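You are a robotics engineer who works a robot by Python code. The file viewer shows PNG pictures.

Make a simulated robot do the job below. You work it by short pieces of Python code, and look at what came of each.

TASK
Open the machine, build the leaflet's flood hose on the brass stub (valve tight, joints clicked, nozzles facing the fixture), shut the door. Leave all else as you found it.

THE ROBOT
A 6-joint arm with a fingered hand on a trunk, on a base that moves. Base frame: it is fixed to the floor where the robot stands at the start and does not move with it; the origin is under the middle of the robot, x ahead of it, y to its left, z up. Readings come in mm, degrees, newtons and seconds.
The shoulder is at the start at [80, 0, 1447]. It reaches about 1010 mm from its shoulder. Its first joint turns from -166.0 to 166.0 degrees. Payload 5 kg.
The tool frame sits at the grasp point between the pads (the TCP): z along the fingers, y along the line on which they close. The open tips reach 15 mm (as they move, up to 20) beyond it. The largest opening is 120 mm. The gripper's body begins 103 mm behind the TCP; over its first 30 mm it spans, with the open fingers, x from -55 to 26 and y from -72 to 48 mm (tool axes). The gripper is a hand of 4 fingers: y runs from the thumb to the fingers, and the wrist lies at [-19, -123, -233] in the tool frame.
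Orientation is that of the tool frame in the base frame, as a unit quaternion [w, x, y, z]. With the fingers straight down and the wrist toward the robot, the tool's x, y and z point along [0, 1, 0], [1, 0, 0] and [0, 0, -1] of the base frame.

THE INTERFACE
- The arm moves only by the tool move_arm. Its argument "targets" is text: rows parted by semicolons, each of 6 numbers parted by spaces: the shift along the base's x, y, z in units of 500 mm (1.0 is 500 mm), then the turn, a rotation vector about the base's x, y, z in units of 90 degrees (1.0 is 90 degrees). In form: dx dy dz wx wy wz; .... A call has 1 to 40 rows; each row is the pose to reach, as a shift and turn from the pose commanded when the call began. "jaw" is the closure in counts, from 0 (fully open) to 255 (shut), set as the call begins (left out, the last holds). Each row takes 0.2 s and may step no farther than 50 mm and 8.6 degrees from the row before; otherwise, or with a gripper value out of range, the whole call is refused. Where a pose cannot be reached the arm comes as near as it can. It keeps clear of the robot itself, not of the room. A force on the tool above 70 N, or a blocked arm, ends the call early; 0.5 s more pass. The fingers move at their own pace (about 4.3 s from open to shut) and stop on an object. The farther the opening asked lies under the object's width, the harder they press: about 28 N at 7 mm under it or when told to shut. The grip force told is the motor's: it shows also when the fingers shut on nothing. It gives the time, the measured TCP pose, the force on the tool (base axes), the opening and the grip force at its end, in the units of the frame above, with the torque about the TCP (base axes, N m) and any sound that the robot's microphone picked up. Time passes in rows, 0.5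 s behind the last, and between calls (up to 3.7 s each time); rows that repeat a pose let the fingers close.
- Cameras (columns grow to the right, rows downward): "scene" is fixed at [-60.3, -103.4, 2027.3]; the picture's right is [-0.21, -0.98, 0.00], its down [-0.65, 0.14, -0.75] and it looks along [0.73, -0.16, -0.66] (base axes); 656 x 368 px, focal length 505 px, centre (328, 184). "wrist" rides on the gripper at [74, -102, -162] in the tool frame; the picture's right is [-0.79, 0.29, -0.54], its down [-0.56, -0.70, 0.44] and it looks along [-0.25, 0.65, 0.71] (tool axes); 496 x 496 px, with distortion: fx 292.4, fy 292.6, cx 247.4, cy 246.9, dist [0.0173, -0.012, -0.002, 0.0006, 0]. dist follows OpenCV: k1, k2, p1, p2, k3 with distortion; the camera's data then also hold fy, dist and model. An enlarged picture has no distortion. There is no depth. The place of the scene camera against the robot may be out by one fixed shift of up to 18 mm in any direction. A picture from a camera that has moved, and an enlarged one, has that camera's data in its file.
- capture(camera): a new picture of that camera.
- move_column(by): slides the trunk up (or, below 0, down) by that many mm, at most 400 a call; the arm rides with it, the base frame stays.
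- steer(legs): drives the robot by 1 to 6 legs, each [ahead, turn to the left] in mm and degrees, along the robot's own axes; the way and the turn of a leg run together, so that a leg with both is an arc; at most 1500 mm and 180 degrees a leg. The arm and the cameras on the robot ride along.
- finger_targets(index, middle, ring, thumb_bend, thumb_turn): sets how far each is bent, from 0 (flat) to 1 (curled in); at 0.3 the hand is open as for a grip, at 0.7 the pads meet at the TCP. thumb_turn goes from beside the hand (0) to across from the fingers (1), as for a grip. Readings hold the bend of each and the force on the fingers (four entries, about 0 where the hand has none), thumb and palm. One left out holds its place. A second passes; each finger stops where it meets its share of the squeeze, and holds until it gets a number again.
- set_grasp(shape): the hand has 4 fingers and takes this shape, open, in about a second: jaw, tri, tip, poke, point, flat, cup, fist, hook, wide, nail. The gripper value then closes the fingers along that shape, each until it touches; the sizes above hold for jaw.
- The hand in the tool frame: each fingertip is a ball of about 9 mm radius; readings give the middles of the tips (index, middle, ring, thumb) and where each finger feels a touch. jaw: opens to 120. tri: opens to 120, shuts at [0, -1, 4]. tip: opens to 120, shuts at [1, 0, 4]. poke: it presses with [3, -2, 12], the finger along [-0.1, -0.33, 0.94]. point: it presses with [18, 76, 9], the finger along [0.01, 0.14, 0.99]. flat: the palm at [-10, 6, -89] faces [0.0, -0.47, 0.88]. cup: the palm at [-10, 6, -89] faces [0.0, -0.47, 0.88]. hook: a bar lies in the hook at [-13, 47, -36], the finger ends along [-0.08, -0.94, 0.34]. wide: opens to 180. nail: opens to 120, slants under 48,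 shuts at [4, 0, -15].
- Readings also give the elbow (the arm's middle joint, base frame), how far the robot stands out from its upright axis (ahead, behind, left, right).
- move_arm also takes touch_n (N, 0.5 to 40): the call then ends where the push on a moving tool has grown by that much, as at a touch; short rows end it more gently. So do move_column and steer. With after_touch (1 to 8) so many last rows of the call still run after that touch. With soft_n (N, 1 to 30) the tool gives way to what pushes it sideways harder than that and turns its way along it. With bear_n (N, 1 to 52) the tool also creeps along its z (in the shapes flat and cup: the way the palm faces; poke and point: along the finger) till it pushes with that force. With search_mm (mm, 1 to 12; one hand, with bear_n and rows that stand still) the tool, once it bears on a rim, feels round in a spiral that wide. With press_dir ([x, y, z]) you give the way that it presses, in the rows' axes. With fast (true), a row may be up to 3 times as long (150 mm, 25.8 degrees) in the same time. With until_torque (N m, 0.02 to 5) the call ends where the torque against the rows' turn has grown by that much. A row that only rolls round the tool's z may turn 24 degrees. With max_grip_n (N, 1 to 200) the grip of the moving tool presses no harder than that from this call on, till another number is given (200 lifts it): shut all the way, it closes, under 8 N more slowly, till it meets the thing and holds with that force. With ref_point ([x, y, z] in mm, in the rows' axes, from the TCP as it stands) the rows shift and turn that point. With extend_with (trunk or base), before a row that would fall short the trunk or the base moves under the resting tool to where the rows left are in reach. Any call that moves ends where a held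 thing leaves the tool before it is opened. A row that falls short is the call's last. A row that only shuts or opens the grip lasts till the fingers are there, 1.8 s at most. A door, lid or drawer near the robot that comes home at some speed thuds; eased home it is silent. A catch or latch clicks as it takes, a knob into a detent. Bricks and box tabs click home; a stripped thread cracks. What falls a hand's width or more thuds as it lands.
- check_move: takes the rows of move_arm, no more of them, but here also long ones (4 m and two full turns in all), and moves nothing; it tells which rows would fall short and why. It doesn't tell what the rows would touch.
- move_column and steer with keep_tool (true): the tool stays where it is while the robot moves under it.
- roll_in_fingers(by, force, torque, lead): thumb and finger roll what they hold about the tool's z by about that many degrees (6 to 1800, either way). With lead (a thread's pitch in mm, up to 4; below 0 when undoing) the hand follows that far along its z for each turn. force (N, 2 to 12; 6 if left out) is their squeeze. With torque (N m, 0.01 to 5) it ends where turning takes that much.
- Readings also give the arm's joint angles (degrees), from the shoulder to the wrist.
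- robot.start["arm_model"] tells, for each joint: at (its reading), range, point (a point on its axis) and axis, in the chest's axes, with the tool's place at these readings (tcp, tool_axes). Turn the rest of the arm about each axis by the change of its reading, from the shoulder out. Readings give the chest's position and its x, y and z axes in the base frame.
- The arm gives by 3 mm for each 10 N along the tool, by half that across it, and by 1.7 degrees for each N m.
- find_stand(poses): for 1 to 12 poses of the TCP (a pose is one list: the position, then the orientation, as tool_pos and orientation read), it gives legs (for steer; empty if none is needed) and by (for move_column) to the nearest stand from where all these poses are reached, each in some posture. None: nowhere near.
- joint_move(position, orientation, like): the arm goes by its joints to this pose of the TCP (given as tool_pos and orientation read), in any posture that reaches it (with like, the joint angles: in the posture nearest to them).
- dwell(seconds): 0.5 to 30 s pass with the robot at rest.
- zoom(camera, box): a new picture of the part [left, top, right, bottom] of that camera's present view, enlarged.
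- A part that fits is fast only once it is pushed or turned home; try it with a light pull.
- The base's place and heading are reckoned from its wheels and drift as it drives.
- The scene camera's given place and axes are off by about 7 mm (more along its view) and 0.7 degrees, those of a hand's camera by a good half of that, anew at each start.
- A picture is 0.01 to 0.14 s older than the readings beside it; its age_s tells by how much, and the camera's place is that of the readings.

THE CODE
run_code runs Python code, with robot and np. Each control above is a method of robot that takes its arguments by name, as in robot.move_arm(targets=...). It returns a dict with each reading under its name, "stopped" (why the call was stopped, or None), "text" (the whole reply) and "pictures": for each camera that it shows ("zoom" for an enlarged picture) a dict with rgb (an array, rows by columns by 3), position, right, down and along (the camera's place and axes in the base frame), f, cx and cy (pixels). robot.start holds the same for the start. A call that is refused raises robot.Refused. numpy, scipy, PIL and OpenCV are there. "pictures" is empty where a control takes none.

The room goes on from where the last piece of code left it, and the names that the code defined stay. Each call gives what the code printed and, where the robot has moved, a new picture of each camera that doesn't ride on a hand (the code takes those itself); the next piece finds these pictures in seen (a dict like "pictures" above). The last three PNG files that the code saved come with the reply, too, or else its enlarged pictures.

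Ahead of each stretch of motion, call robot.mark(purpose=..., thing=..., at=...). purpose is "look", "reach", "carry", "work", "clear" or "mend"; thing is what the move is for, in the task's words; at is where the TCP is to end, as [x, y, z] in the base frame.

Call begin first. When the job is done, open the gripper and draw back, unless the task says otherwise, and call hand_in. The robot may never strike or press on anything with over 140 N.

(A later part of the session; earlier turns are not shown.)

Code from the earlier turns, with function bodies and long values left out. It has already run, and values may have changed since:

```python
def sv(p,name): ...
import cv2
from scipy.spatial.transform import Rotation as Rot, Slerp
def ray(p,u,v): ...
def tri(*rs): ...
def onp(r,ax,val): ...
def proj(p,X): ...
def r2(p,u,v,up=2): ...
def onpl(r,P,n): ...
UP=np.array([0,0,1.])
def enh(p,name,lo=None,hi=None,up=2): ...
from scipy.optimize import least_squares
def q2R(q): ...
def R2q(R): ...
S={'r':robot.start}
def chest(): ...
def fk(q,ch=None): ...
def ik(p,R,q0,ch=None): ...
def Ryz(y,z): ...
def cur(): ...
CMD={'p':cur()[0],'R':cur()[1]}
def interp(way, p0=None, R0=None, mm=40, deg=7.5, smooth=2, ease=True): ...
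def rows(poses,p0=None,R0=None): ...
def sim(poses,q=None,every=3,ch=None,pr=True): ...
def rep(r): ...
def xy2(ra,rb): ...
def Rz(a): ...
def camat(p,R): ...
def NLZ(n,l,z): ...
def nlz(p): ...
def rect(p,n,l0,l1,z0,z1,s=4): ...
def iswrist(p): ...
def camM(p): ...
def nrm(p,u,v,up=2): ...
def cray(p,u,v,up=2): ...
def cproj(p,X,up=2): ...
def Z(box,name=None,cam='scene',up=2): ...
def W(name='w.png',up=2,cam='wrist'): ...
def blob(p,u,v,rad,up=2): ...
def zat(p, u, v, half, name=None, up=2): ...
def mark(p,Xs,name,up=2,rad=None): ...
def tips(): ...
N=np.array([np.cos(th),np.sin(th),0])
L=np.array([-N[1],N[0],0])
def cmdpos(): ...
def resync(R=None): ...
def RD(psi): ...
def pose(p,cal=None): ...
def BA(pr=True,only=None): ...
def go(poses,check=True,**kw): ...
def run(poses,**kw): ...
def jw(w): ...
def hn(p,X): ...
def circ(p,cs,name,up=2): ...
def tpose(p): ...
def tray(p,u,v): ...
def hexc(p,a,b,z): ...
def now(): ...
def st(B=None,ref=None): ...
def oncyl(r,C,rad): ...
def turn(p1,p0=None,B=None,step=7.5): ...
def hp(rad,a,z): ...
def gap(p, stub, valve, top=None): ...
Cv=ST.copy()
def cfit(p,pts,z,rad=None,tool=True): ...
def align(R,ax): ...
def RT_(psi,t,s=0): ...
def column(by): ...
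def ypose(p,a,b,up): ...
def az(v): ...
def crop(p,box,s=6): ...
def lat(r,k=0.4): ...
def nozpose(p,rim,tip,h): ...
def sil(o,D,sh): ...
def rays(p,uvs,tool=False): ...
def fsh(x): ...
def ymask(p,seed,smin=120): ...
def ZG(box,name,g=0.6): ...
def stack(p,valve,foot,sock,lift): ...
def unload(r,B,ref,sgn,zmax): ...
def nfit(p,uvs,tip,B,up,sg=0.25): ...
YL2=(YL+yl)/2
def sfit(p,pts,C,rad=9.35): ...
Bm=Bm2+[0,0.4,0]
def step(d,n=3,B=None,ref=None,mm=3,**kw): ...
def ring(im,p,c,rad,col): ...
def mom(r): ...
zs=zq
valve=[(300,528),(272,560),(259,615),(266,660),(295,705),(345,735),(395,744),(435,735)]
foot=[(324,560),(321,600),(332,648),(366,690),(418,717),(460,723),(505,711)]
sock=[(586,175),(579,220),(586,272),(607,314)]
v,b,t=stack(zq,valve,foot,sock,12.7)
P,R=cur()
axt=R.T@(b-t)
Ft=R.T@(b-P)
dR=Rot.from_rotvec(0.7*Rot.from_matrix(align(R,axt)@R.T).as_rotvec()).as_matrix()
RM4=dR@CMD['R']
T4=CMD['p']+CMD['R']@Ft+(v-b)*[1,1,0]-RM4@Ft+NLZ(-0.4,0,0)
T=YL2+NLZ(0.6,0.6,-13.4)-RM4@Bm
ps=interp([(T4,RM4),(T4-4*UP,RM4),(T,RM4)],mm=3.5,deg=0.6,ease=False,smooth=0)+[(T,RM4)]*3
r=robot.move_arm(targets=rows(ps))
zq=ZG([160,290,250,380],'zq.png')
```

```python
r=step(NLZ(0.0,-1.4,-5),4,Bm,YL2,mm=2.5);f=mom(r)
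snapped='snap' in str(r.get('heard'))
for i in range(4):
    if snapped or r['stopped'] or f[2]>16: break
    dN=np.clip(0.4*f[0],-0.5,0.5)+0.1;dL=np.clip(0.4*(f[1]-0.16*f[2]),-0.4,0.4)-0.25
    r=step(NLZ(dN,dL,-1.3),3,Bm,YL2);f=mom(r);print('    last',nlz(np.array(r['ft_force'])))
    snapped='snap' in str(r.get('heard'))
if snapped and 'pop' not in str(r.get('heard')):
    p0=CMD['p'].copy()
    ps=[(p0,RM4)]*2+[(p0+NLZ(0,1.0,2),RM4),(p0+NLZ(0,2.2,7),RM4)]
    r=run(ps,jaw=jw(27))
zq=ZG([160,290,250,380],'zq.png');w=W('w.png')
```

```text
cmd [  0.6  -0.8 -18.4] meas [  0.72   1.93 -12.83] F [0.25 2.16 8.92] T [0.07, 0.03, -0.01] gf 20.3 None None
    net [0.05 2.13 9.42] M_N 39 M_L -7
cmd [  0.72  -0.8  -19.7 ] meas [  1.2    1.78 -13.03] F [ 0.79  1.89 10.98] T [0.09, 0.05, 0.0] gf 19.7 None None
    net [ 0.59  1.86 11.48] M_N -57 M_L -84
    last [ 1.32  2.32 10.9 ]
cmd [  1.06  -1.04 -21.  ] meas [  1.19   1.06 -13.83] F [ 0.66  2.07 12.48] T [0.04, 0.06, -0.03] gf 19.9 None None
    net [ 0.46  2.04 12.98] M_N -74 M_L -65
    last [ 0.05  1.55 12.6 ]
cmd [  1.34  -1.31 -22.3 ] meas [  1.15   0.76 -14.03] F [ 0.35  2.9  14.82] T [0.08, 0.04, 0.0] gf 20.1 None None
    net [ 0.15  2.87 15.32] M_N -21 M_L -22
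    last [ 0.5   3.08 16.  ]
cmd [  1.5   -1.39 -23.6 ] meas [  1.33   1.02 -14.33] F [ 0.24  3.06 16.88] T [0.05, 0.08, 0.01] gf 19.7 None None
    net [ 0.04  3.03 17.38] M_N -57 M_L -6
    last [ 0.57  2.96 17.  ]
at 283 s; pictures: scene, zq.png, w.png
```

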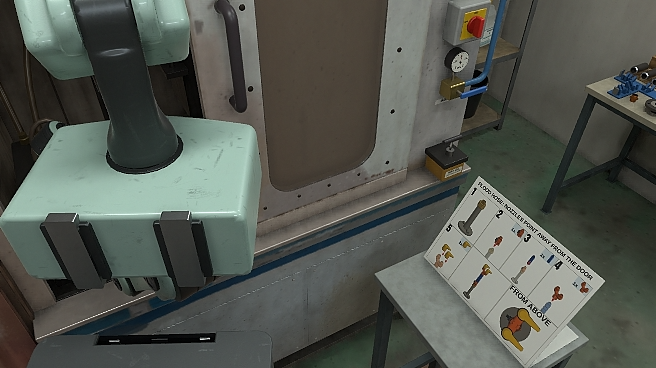

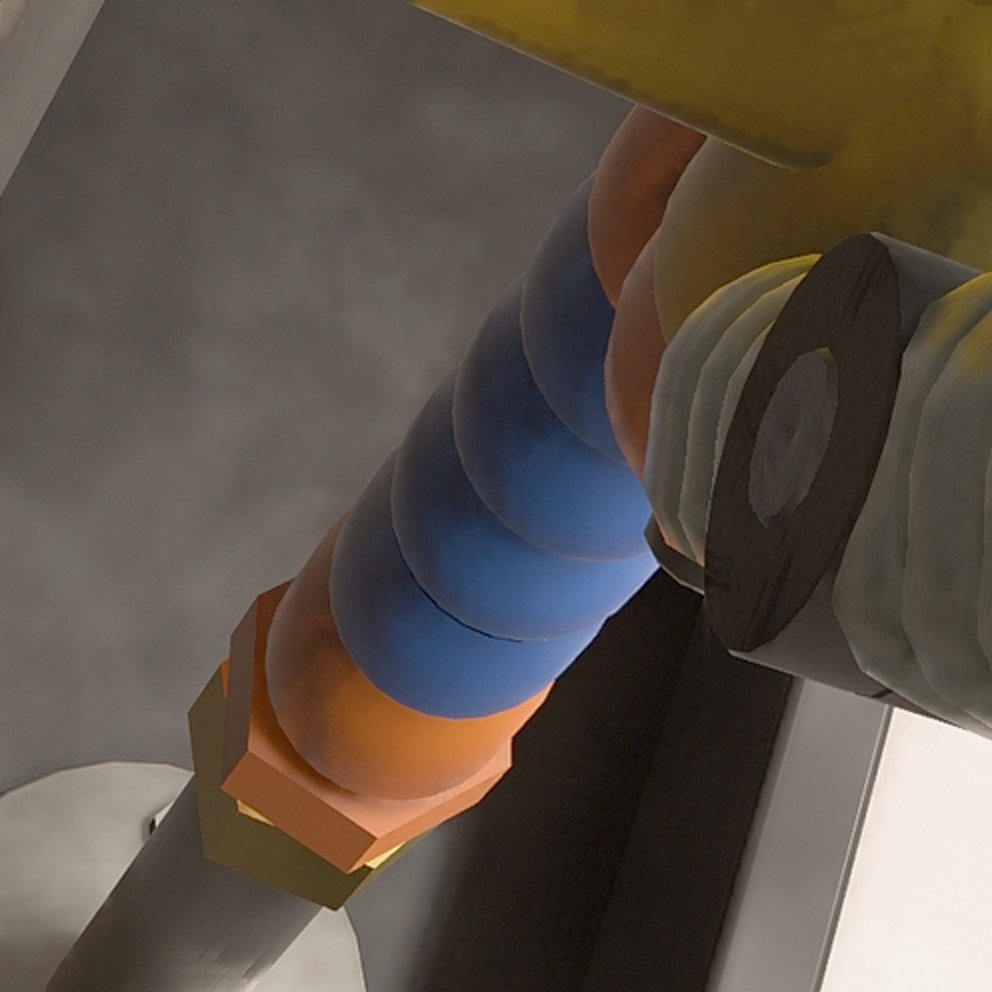

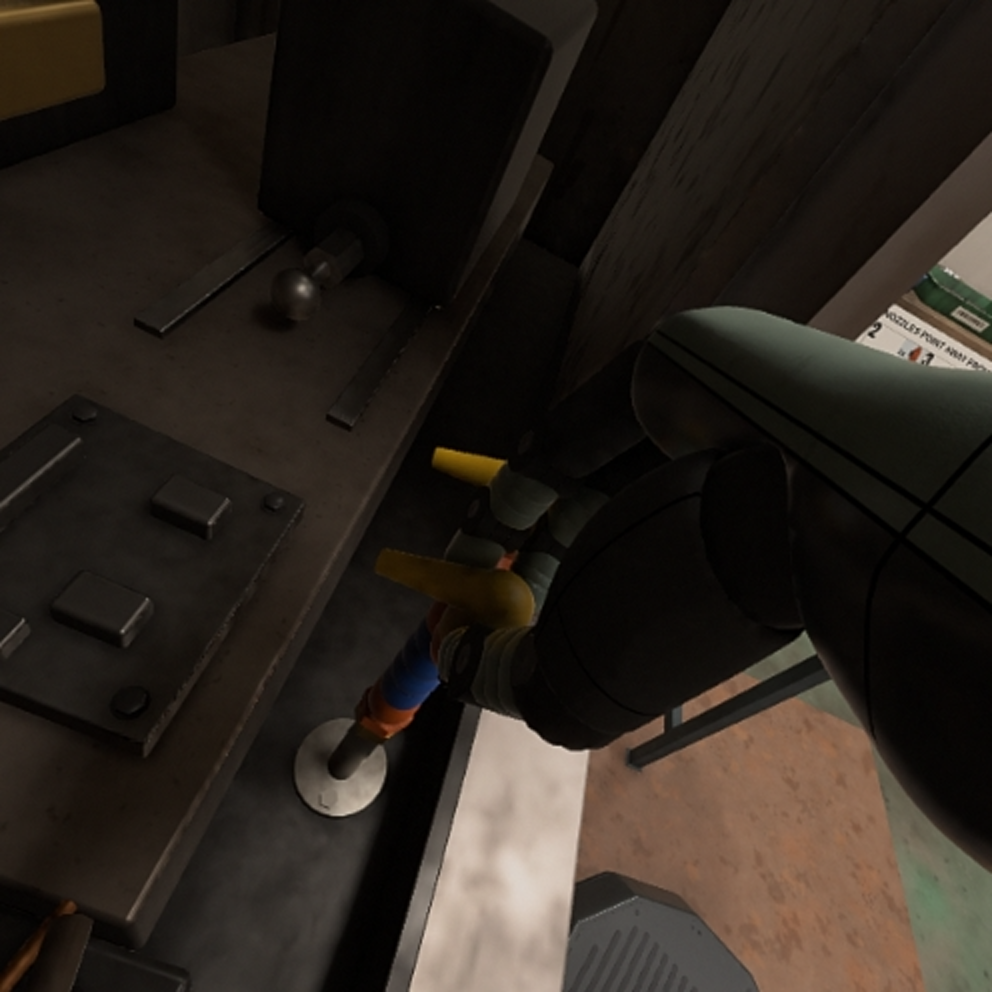

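```python
from scipy.ndimage import map_coordinates,gaussian_filter
def edgefit(p,c0,rad,a0,a1,it=3,w=8,dbg=None):
    im=cv2.resize((255*(p['rgb']/255.)**0.6).astype(np.float32),None,fx=2,fy=2,interpolation=cv2.INTER_CUBIC)
    im=np.dstack([gaussian_filter(im[...,k],1.0) for k in range(3)])
    c=c0.copy()
    for _ in range(it):
        pts=[]
        for a in np.radians(np.linspace(a0,a1,40)):
            dv=np.cos(a)*N+np.sin(a)*L;u=np.array(cproj(p,c+rad*dv));n_=np.array(cproj(p,c+(rad+1)*dv))-u;n_/=np.linalg.norm(n_)
            s=np.arange(-w,w+.01,.25);q=u+s[:,None]*n_
            val=np.array([map_coordinates(im[...,k],[q[:,1],q[:,0]],order=1) for k in range(3)])
            g=np.linalg.norm(np.gradient(val,axis=1),axis=0);pts.append(q[np.argmax(gaussian_filter(g,3))])
        X=np.array([onp(cray(p,*uv),2,c[2])[:2] for uv in pts])
        s=least_squares(lambda x:np.linalg.norm(X-x,axis=1)-rad,c[:2],loss='soft_l1',f_scale=0.1);c[:2]=s.x;w=max(4,w*0.7)
    return c,np.median(np.abs(s.fun))
def lean(p,foot,sock,body,gp=0):
    z0=Cv[2]-12.5+gp
    b,e1=edgefit(p,cfit(p,foot,z0,12.4,False),12.4,15,140)
    t,e2=edgefit(p,cfit(p,sock,z0+80.5,12.4,False),12.4,5,65)
    v,e3=edgefit(p,cfit(p,body,Cv[2]-31,13.6,False),13.6,15,100)
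    ms=[edgefit(p,b+(t-b)*k/4,12.4,10,a1) for k,a1 in ((1,140),(2,130),(3,85))]
    print('body',nlz(v-Cv)[:2],'foot-body',nlz(b-v)[:2],'rims',[nlz(m[0]-b)[:2] for m in ms],'sock',nlz(t-b)[:2],'res',np.round([e1,e2,e3]+[m[1] for m in ms],2))
lean(zs,[(304,565),(311,620),(345,668),(405,704),(455,709),(505,690)],[(565,210),(572,265),(597,312),(573,165)],[(241,650),(250,700),(290,755),(350,785)])
for k in range(3):
    zq=ZG([160,290,250,380],'zq.png')
    lean(zq,[(331,580),(338,630),(372,678),(430,713),(480,718),(530,700)],[(588,205),(595,260),(616,305),(596,165)],[(266,665),(275,715),(315,770),(375,798)],0.9)
```

```text
body [ 2.13 -0.22] foot-body [-0.26 -0.71] rims [array([-0.32, -0.76]), array([-0.24, -0.81]), array([-0.82,  0.07])] sock [0.07 0.3 ] res [0.07 0.02 0.02 0.09 0.05 0.23]
body [1.98 0.32] foot-body [-0.24 -0.64] rims [array([-0.38, -0.7 ]), array([-0.34, -0.79]), array([-1.01,  0.25])] sock [-0.22  0.51] res [0.07 0.04 0.03 0.11 0.05 0.2 ]
body [1.99 0.32] foot-body [-0.26 -0.63] rims [array([-0.36, -0.7 ]), array([-0.33, -0.78]), array([-0.94,  0.21])] sock [-0.22  0.54] res [0.08 0.05 0.02 0.11 0.04 0.21]
body [1.98 0.32] foot-body [-0.24 -0.64] rims [array([-0.37, -0.71]), array([-0.33, -0.79]), array([-1.09,  0.69])] sock [-0.21  0.51] res [0.07 0.04 0.03 0.09 0.05 0.22]
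at 283 s; pictures: zq.png
```

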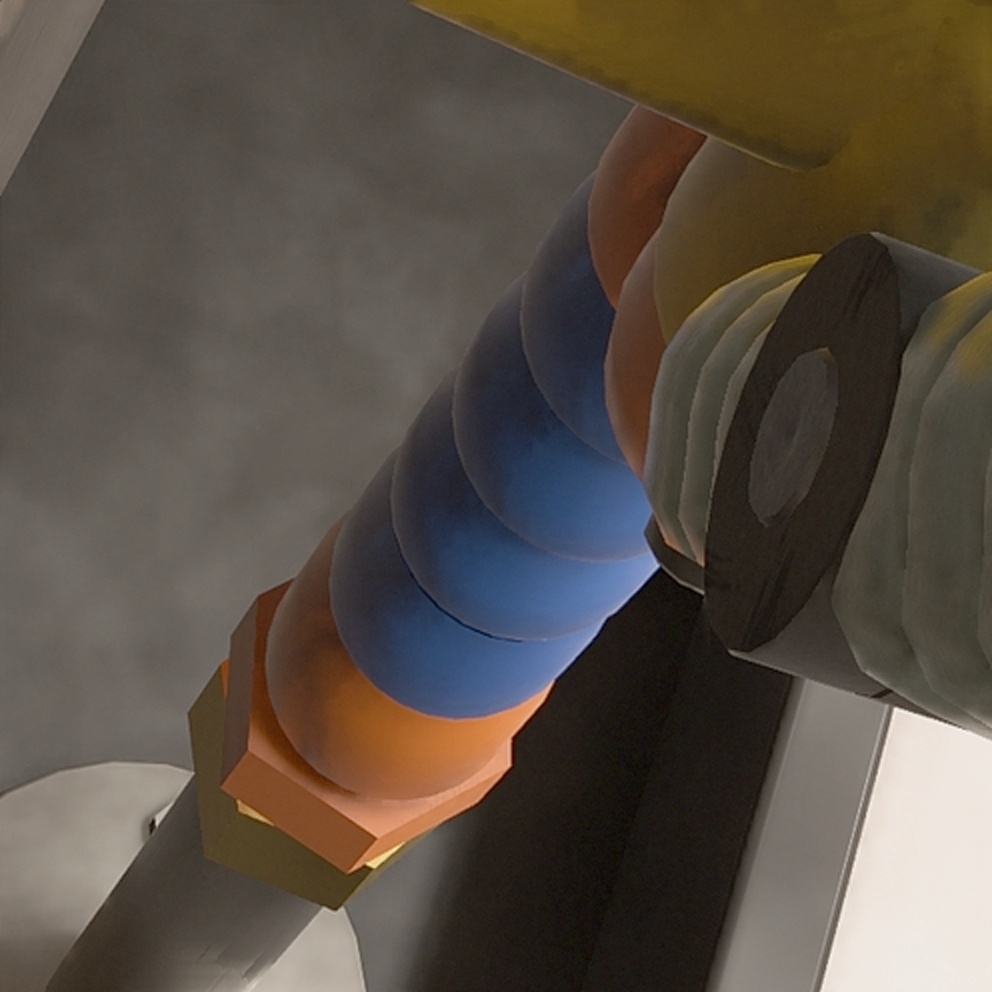

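```python
Tl=YL2+NLZ(0.8,0.8,5.0)-RM4@Bm
robot.mark(purpose='mend',thing='flood hose joint on the valve',at=list(Tl))
r=run(interp([(YL2+NLZ(0.8,0.8,-11)-RM4@Bm,RM4),(Tl,RM4)],mm=6,ease=False,smooth=0))
st(Bm,YL2)
zq=ZG([160,290,250,380],'zq.png')
```

```text
t 284.4 stop None pos [1021.2, 143.5, 1187.6] F [0.4, -0.5, -0.7] T [-0.01, 0.0, 0.03] w 14.4 gf 20.2 ff [9.0, 11.4, 0.0, 0.1, 19.1, 0.0] q [-40.5, 39.2, 0.0, 80.1, -47.0, -112.2, 86.7]
   > touch: [[6.9, 10.0, 3.8], [-8.9, 12.2, 6.0], -, [-2.4, -10.1, 3.5]]
   > joints allow a turn about the tool's z of: [0.0, -190.0]
off [ 1.   -1.65  6.48] [1.03 0.25 5.57] cmd [0.8 0.8 5. ] psi -91.3 z [ 0.19 -0.08 -0.98]
at 284 s; pictures: scene, zq.png
```

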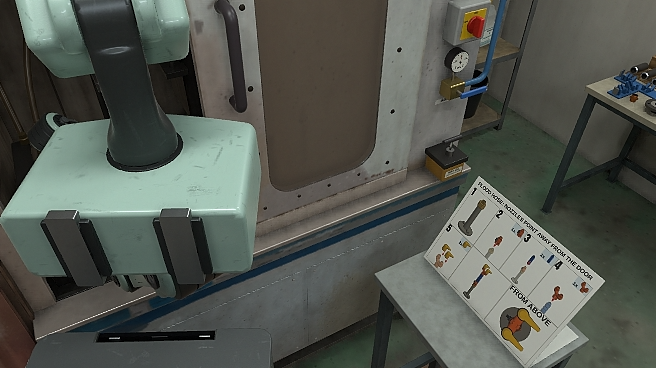

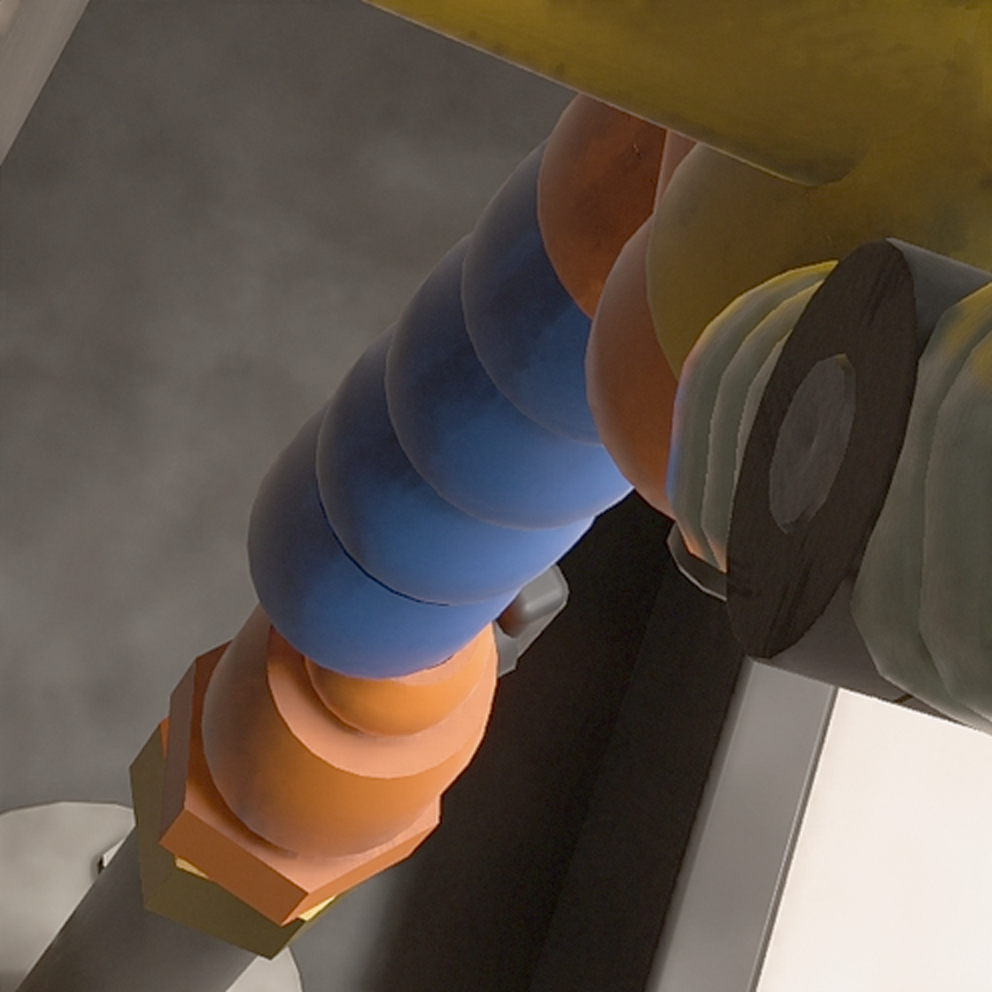

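```python
valve=[(270,635),(268,665),(276,698),(305,738),(352,768),(402,778),(445,768),(482,735)]
foot=[(251,515),(248,550),(258,598),(292,642),(345,672),(392,679),(440,665)]
sock=[(544,145),(537,195),(546,250),(580,302)]
for lf in (16.5,18,19.5):
    v,b,t=stack(zq,valve,foot,sock,lf)
v,b,t=stack(zq,valve,foot,sock,18)
P,R=cur()
axt=R.T@(b-t);Ft=R.T@(b-P)
dR=Rot.from_rotvec(0.7*Rot.from_matrix(align(R,axt)@R.T).as_rotvec()).as_matrix()
RM5=dR@CMD['R']
T5=CMD['p']+CMD['R']@Ft+(v-b)*[1,1,0]-RM5@Ft
print(nlz(T5+RM5@Bm-YL2),nlz(RM5[:,2]))
sim(interp([(T5,RM5),(T5-22*UP,RM5)],mm=5,deg=1),every=2)
```

```text
valve [  1.71  -2.03 -12.5 ] foot-valve [ 7.46 -2.18 16.5 ] sock-foot [-3.58 -0.16 80.5 ]
valve [  1.71  -2.03 -12.5 ] foot-valve [ 7.62 -1.56 18.  ] sock-foot [-3.54  0.11 80.5 ]
valve [  1.71  -2.03 -12.5 ] foot-valve [ 7.78 -0.94 19.5 ] sock-foot [-3.51  0.38 80.5 ]
valve [  1.71  -2.03 -12.5 ] foot-valve [ 7.62 -1.56 18.  ] sock-foot [-3.54  0.11 80.5 ]
[-2.96  2.24  5.21] [ 0.16 -0.08 -0.98]
0 [1020.  144. 1187.] q [ -41.   39.   81.  -47. -113.   86.] dq1 el [ 651.  104. 1267.] wr [ 922.  262. 1402.] 
2 [1018.  144. 1184.] q [ -41.   40.   80.  -47. -113.   85.] dq0 el [ 652.  104. 1269.] wr [ 925.  263. 1401.] 
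4 [1017.  144. 1176.] q [ -41.   39.   79.  -47. -113.   86.] dq0 el [ 650.  103. 1267.] wr [ 925.  263. 1393.] 
6 [1017.  144. 1168.] q [ -41.   39.   78.  -46. -112.   87.] dq0 el [ 648.  102. 1264.] wr [ 925.  263. 1385.] 
7 [1017.  144. 1165.] q [ -41.   39.   78.  -46. -112.   87.] dq0 el [ 647.  102. 1264.] wr [ 925.  263. 1382.]
at 284 s; pictures: none, as the robot has not moved
```

```python
T=YL2+NLZ(-1.2,1.4,-11)-RM5@Bm
robot.mark(purpose='mend',thing='flood hose joint on the valve',at=list(T-9*UP))
ps=interp([(T5-1.5*UP,RM5),(T5-8*UP+NLZ(0.4,-0.3,0),RM5),(T,RM5)],mm=4,deg=0.9,ease=False,smooth=0)
r=run(ps,touch_n=7)
if not r['stopped'] and r['ft_force'][2]<4:
    r=step(NLZ(0.1,-1.4,-6.5),3,Bm,YL2,mm=3.3);f=mom(r)
zq=ZG([160,290,250,380],'zq.png')
```

```text
t 286.1 stop None pos [1018.6, 143.4, 1170.4] F [-0.6, 0.5, 0.5] T [0.0, -0.01, -0.01] w 14.3 gf 20.1 ff [13.0, 13.4, 0.1, 0.0, 19.8, 0.0] q [-40.6, 39.0, 0.0, 77.5, -46.4, -111.6, 87.7]
   > touch: [[6.6, 9.9, 4.4], [-8.8, 12.3, 5.9], -, [-2.3, -10.6, 2.9]]
   > joints allow a turn about the tool's z of: [0.0, -200.0]
cmd [ -1.1   0.  -17.5] meas [ -2.7    1.38 -13.71] F [0.44 1.65 8.57] T [0.03, 0.02, -0.01] gf 20.0 None None
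    net [0.24 1.62 9.07] M_N -24 M_L -34
at 287 s; pictures: scene, zq.png
```

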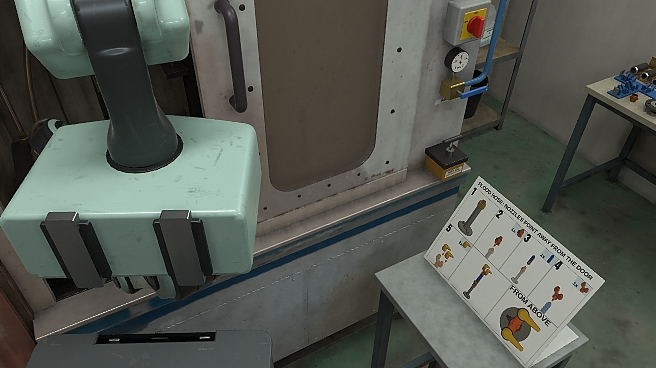

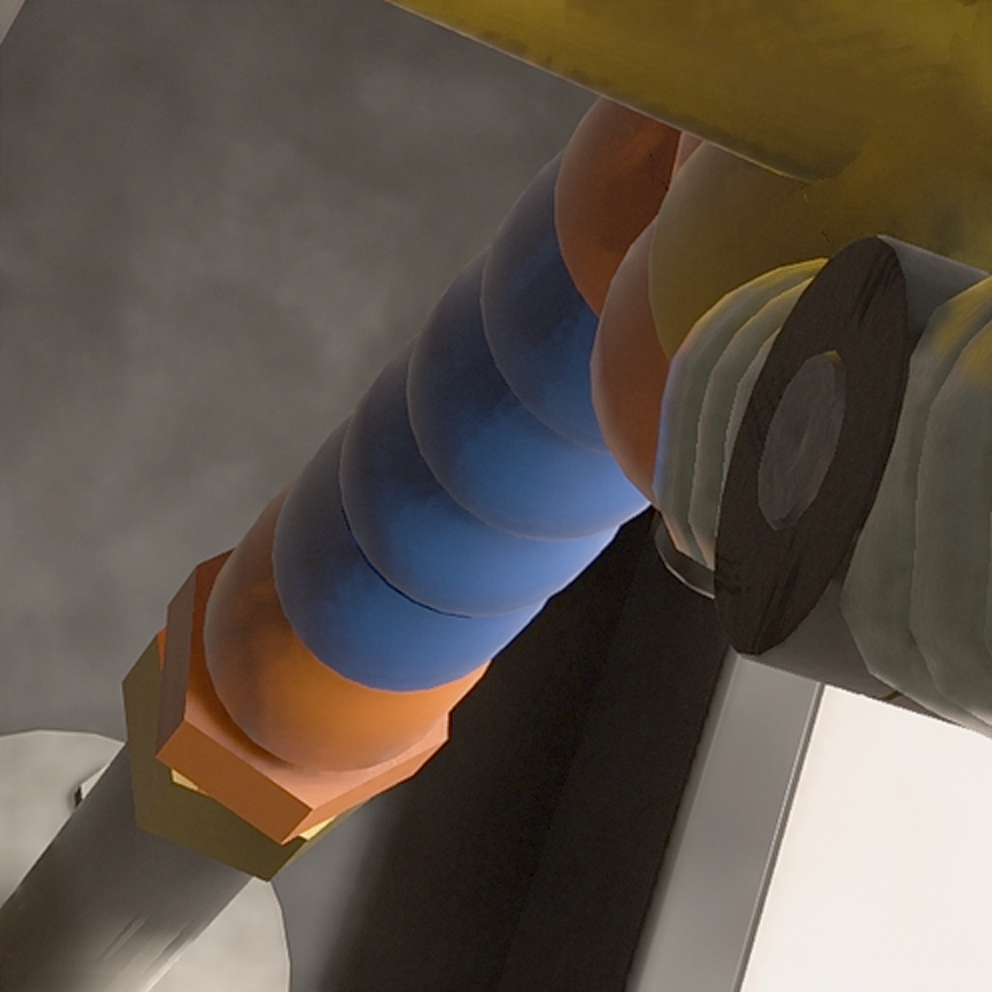

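```python
def lean2(p,gp,v0=None):
    v=Cv+NLZ(2,0,-31) if v0 is None else v0
    v,e3=edgefit(p,v,13.6,15,100,w=10)
    b,e1=edgefit(p,v+NLZ(-.26,-.71,18.5+gp),12.4,15,140)
    t,e2=edgefit(p,b+NLZ(.07,.3,80.5),12.4,5,65,w=14,it=5)
    fb=nlz(b-v)[:2]-[-.26,-.71];sk=nlz(t-v)[:2]-[-.19,-.41]
    print('gap',gp,'body',nlz(v-Cv)[:2],'foot err',fb,'top err',sk*142/80.5,'res',np.round([e1,e2,e3],2));return v,fb,sk*142/80.5
v0=cfit(zq,[(204,640),(213,688),(250,738),(310,768)],Cv[2]-31,13.6,False)
for gp in (0.5,1.0,1.5): lean2(zq,gp,v0)
lean2(zs,0)
```

```text
gap 0.5 body [0.22 0.78] foot err [-0.12 -0.11] top err [-1.89  0.9 ] res [0.05 0.02 0.03]
gap 1.0 body [0.22 0.78] foot err [-0.05  0.1 ] top err [-1.74  1.42] res [0.05 0.02 0.03]
gap 1.5 body [0.22 0.78] foot err [0.02 0.31] top err [-1.6   1.95] res [0.05 0.02 0.03]
gap 0 body [ 2.12 -0.21] foot err [ 0.01 -0.01] top err [-0.02  0.04] res [0.07 0.02 0.02]
at 287 s; pictures: none, as the robot has not moved
```

```python
r=step(NLZ(1.7,-1.4,0),3,Bm,YL2,mm=1.2);f=mom(r)
zq=ZG([160,290,250,380],'zq.png')
for gp in (0.6,0.9): lean2(zq,gp,v0+NLZ(0.8,-0.5,0))
```

```text
cmd [  0.6  -1.4 -17.5] meas [  0.89  -0.39 -13.41] F [0.96 2.1  8.7 ] T [-0.01, 0.02, -0.02] gf 20.1 None None
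    net [0.76 2.07 9.2 ] M_N 37 M_L -108
gap 0.6 body [ 2.42 -0.77] foot err [-0.13 -0.26] top err [-0.62 -0.42] res [0.06 0.02 0.03]
gap 0.9 body [ 2.42 -0.77] foot err [-0.08 -0.14] top err [-0.54 -0.1 ] res [0.06 0.02 0.03]
at 288 s; pictures: scene, zq.png
```

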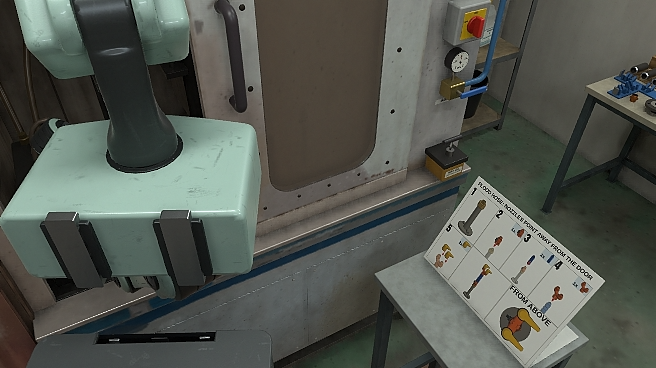

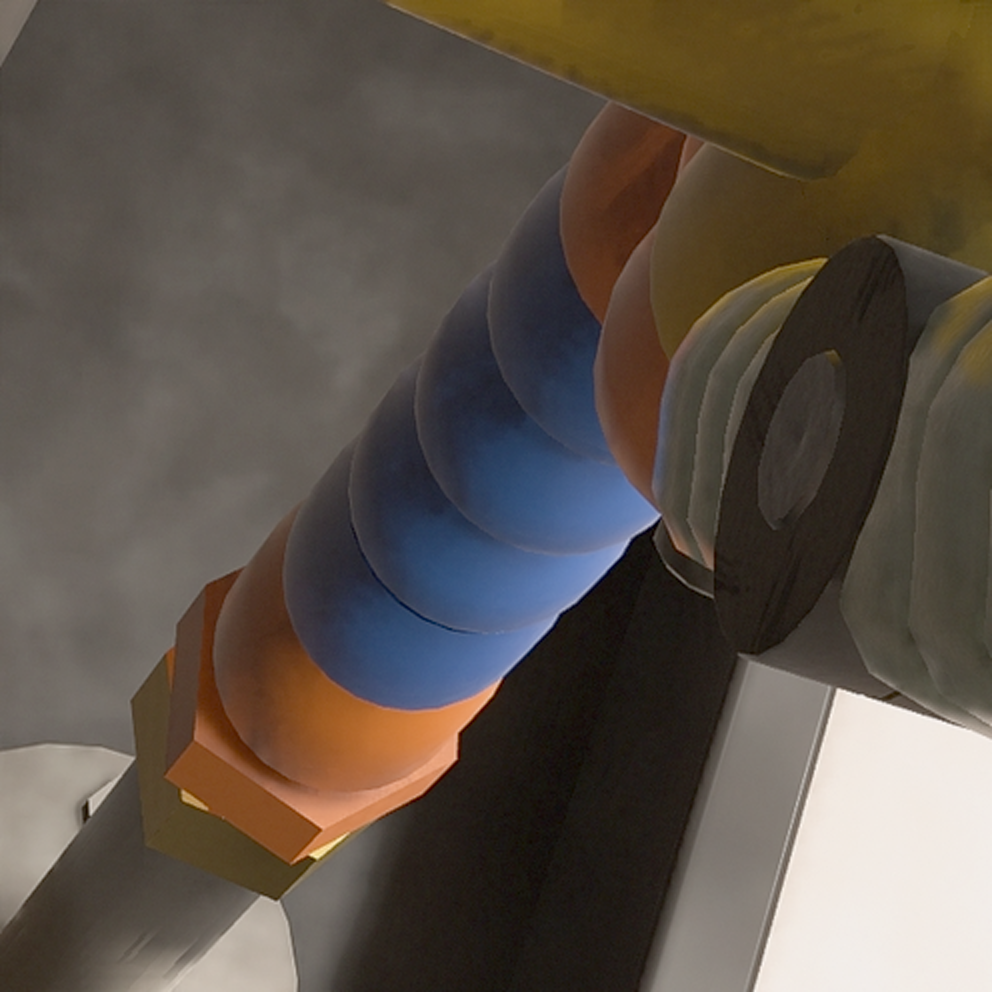

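```python
ZD=900
dz_=cfit(zs,[(5,762),(60,742),(120,741),(160,748),(322,885),(334,940),(334,985)],ZD,None,False);print(nlz(dz_-Cv))
X=np.array([onp(cray(zs,*uv),2,ZD)[:2] for uv in [(5,762),(60,742),(120,741),(160,748),(322,885),(334,940),(334,985)]]);RDISC=np.linalg.norm(X-dz_[:2],axis=1).mean()
angs=np.degrees(np.arctan2((X-dz_[:2])@L[:2],(X-dz_[:2])@N[:2]));print(angs)
def edgefit2(p,c0,rad,arcs,it=4,w=14):
    im=cv2.resize((255*(p['rgb']/255.)**0.6).astype(np.float32),None,fx=2,fy=2,interpolation=cv2.INTER_CUBIC).mean(2);im=gaussian_filter(im,1);c=c0.copy()
    for _ in range(it):
        pts=[]
        for a in np.radians(np.concatenate([np.linspace(*ar,25) for ar in arcs])):
            dv=np.cos(a)*N+np.sin(a)*L;u=np.array(cproj(p,c+rad*dv));n_=np.array(cproj(p,c+(rad+1)*dv))-u;n_/=np.linalg.norm(n_)
            if u.min()<5 or u.max()>985: continue
            s=np.arange(-w,w+.01,.25);q=u+s[:,None]*n_;g=-np.gradient(map_coordinates(im,[q[:,1],q[:,0]],order=1,mode='nearest'));pts.append(q[np.argmax(gaussian_filter(g,3))])
        X=np.array([onp(cray(p,*uv),2,c[2])[:2] for uv in pts]);s=least_squares(lambda x:np.linalg.norm(X-x,axis=1)-rad,c[:2],loss='soft_l1',f_scale=0.2);c[:2]=s.x;w=max(5,w*.7)
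    return c,np.median(np.abs(s.fun))
ARCS=[(angs[0],angs[3]),(angs[4]%360,angs[6]%360)]
def lean3(p,gp,v0):
    v,fb,top=lean2(p,gp,v0);d,e=edgefit2(p,dz_+(v-VS)*[1,1,0],RDISC,ARCS)
    k=nlz(v-d)[:2]-KREF;print('   disc',k,'res %.2f'%e,'top corrected',top-k*(99/(v[2]-ZD))*142/80.5);return v,k
VS=lean2(zs,0)[0];KREF=np.zeros(2);KREF=lean3(zs,0,VS)[1]
v0=lean3(zq,0.8,Cv+NLZ(2.4,-0.8,-31))[0]
```

```text
rad 29.983827587976695
[   4.28    6.85 -136.  ]
[ -41.77  -55.64  -70.33  -80.52 -135.19 -148.44 -158.9 ]
gap 0 body [ 2.12 -0.21] foot err [ 0.01 -0.01] top err [-0.02  0.04] res [0.07 0.02 0.02]
gap 0 body [ 2.11 -0.21] foot err [ 0.01 -0.01] top err [-0.02  0.05] res [0.07 0.02 0.02]
   disc [-2.47 -7.3 ] res 0.13 top corrected [ 4.09 12.19]
gap 0.8 body [ 2.42 -0.77] foot err [-0.1  -0.18] top err [-0.56 -0.22] res [0.06 0.02 0.03]
   disc [-0.34 -0.25] res 0.07 top corrected [0.  0.2]
at 288 s; pictures: none, as the robot has not moved
```

```python
r=step(NLZ(0.3,-0.25,-2.7),4,Bm,YL2);f=mom(r);print('    last',nlz(np.array(r['ft_force'])))
if 'snap' in str(r.get('heard')):
    r=robot.dwell(seconds=0.8);S['r']=r;print(r['text'])
zq=ZG([160,290,250,380],'zq.png')
for gp in (0,0.8): lean3(zq,gp,v0)
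```

```text
cmd [  0.9   -1.65 -20.2 ] meas [  1.57  -0.16 -13.61] F [ 0.28  2.39 11.79] T [0.03, 0.03, 0.0] gf 20.2 snap None
    net [ 0.08  2.36 12.29] M_N -9 M_L -11
    last [-0.6   1.85 10.8 ]
t: 289.8
tool_pos: [1022.2, 143.4, 1168.4]
orientation: [0.027, 0.986, 0.138, 0.09]
ft_force: [-0.9, 2.3, 11.7]
mean force: [-0.98, 2.26, 11.29]
ft_torque: [0.01, 0.04, -0.05]
grip_width: 14.9
gripper_force: 20.1
shape: tri
bend: [0.67, 0.65, 1.0, 0.64, 1.0]
finger forces: [13.2, 14.3, 0.0, 0.0, 22.6, 0.1]
fingertips: [[11.2, 13.5, 5.1], [-12.2, 16.7, 5.1], [-33.1, -4.7, -78.4], [0.6, -18.2, 2.5]]
touch: [[6.7, 9.1, 3.3], [-9.2, 12.4, 5.4], -, [-0.7, -12.5, 3.1]]
joint angles: [-40.3, 39.1, 0.0, 76.9, -46.1, -110.8, 88.2]
elbow: [647.0, 102.6, 1266.8]
trunk travel left (down, up): [-838.0, 2.0]
robot x, y, heading: [322.7, -25.6, -10.3]
stands out: [694.0, 296.0, 460.0, 338.0]
chest position: [320.4, -26.5, 1562.2]
chest axes: [[0.9835, -0.1811, 0.0012], [0.1811, 0.9835, 0.0001], [-0.0012, 0.0002, 1.0]]
gap 0 body [ 2.43 -0.77] foot err [-0.03 -0.06] top err [-0.13 -0.35] res [0.07 0.02 0.03]
   disc [-0.36 -0.26] res 0.07 top corrected [0.48 0.08]
gap 0.8 body [ 2.43 -0.77] foot err [0.08 0.27] top err [0.09 0.5 ] res [0.07 0.02 0.03]
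   disc [-0.36 -0.26] res 0.07 top corrected [0.7  0.92]
at 290 s; pictures: scene, zq.png
```

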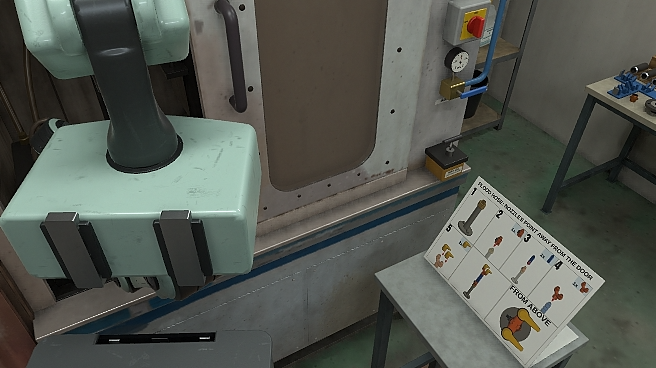

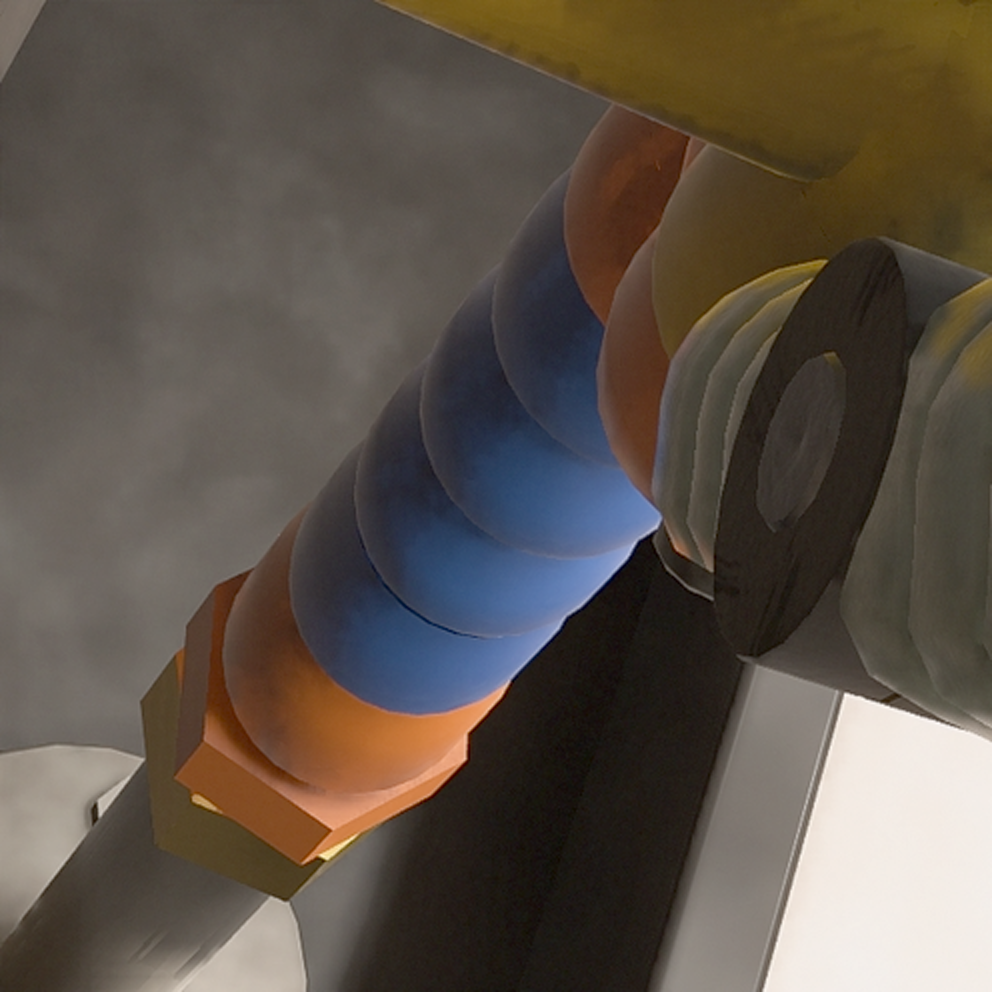

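```python
r=step(NLZ(-0.25,0.55,3.0),5,Bm,YL2,mm=1.5);f=mom(r);print('    last',nlz(np.array(r['ft_force'])),r['finger forces'])
zq=ZG([160,290,250,380],'zq.png')
for gp in (0,): lean3(zq,gp,v0)
```

```text
cmd [  0.65  -1.1  -17.2 ] meas [  1.33   0.01 -13.31] F [0.32 1.07 6.9 ] T [0.0, 0.02, 0.02] gf 19.6 None None
    net [0.12 1.04 7.4 ] M_N -59 M_L -17
    last [0.6  2.01 6.9 ] [13.3, 14.0, 0.0, 0.1, 21.8, 0.0]
gap 0 body [ 2.41 -0.75] foot err [-0.03 -0.06] top err [-0.24 -0.26] res [0.06 0.02 0.04]
   disc [-0.39 -0.24] res 0.09 top corrected [0.4  0.14]
at 291 s; pictures: scene, zq.png
```

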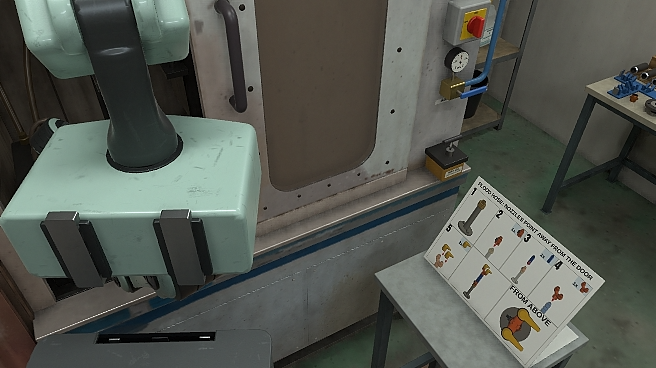

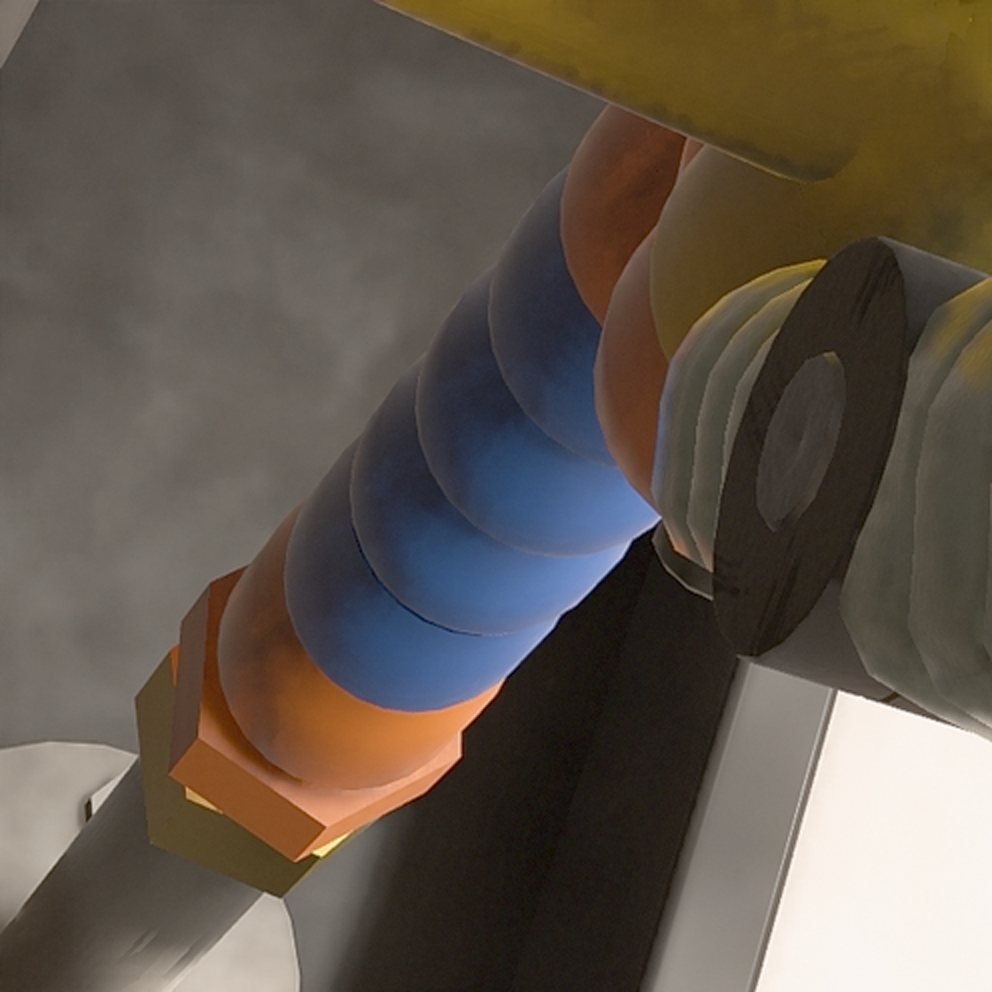

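```python
r=step(NLZ(0.1,0.2,2.6),5,Bm,YL2,mm=1.5);f=mom(r);print('    last',nlz(np.array(r['ft_force'])),r['finger forces'])
if not r.get('heard') and np.hypot(f[0],f[1]-0.2)<0.9:
    p0=CMD['p'].copy()
    robot.mark(purpose='clear',thing='nozzle',at=list(p0+NLZ(0,2.5,3)))
    r=run([(p0,RM5)]*2+[(p0+NLZ(0,1.0,1),RM5),(p0+NLZ(0,2.5,3),RM5)],jaw=jw(29))
zq=ZG([160,290,250,380],'zq.png');w=W('w.png')
for gp in (0,): lean3(zq,gp,v0)
```

```text
cmd [  0.75  -0.9  -14.6 ] meas [  1.26  -0.08 -13.11] F [0.27 0.85 3.7 ] T [0.06, 0.02, 0.0] gf 19.3 None None
    net [0.07 0.82 4.2 ] M_N -2 M_L -10
    last [0.82 2.05 3.7 ] [13.4, 13.7, 0.1, 0.0, 21.2, 0.0]
t 295.0 stop None pos [1021.1, 143.6, 1170.7] F [0.5, 1.0, 0.2] T [0.03, -0.01, -0.06] w 30.9 gf 0.0 ff [0.1, 0.3, 0.0, 0.0, 0.0, 0.1] q [-40.4, 39.3, 0.0, 77.1, -46.3, -111.3, 87.8]
   > joints allow a turn about the tool's z of: [0.0, -200.0]
gap 0 body [1.26 0.31] foot err [-1.4   0.31] top err [-1.86 -0.23] res [0.07 0.02 0.26]
   disc [ 1.41 -0.9 ] res 0.07 top corrected [-4.2   1.26]
at 295 s; pictures: scene, zq.png, w.png
```

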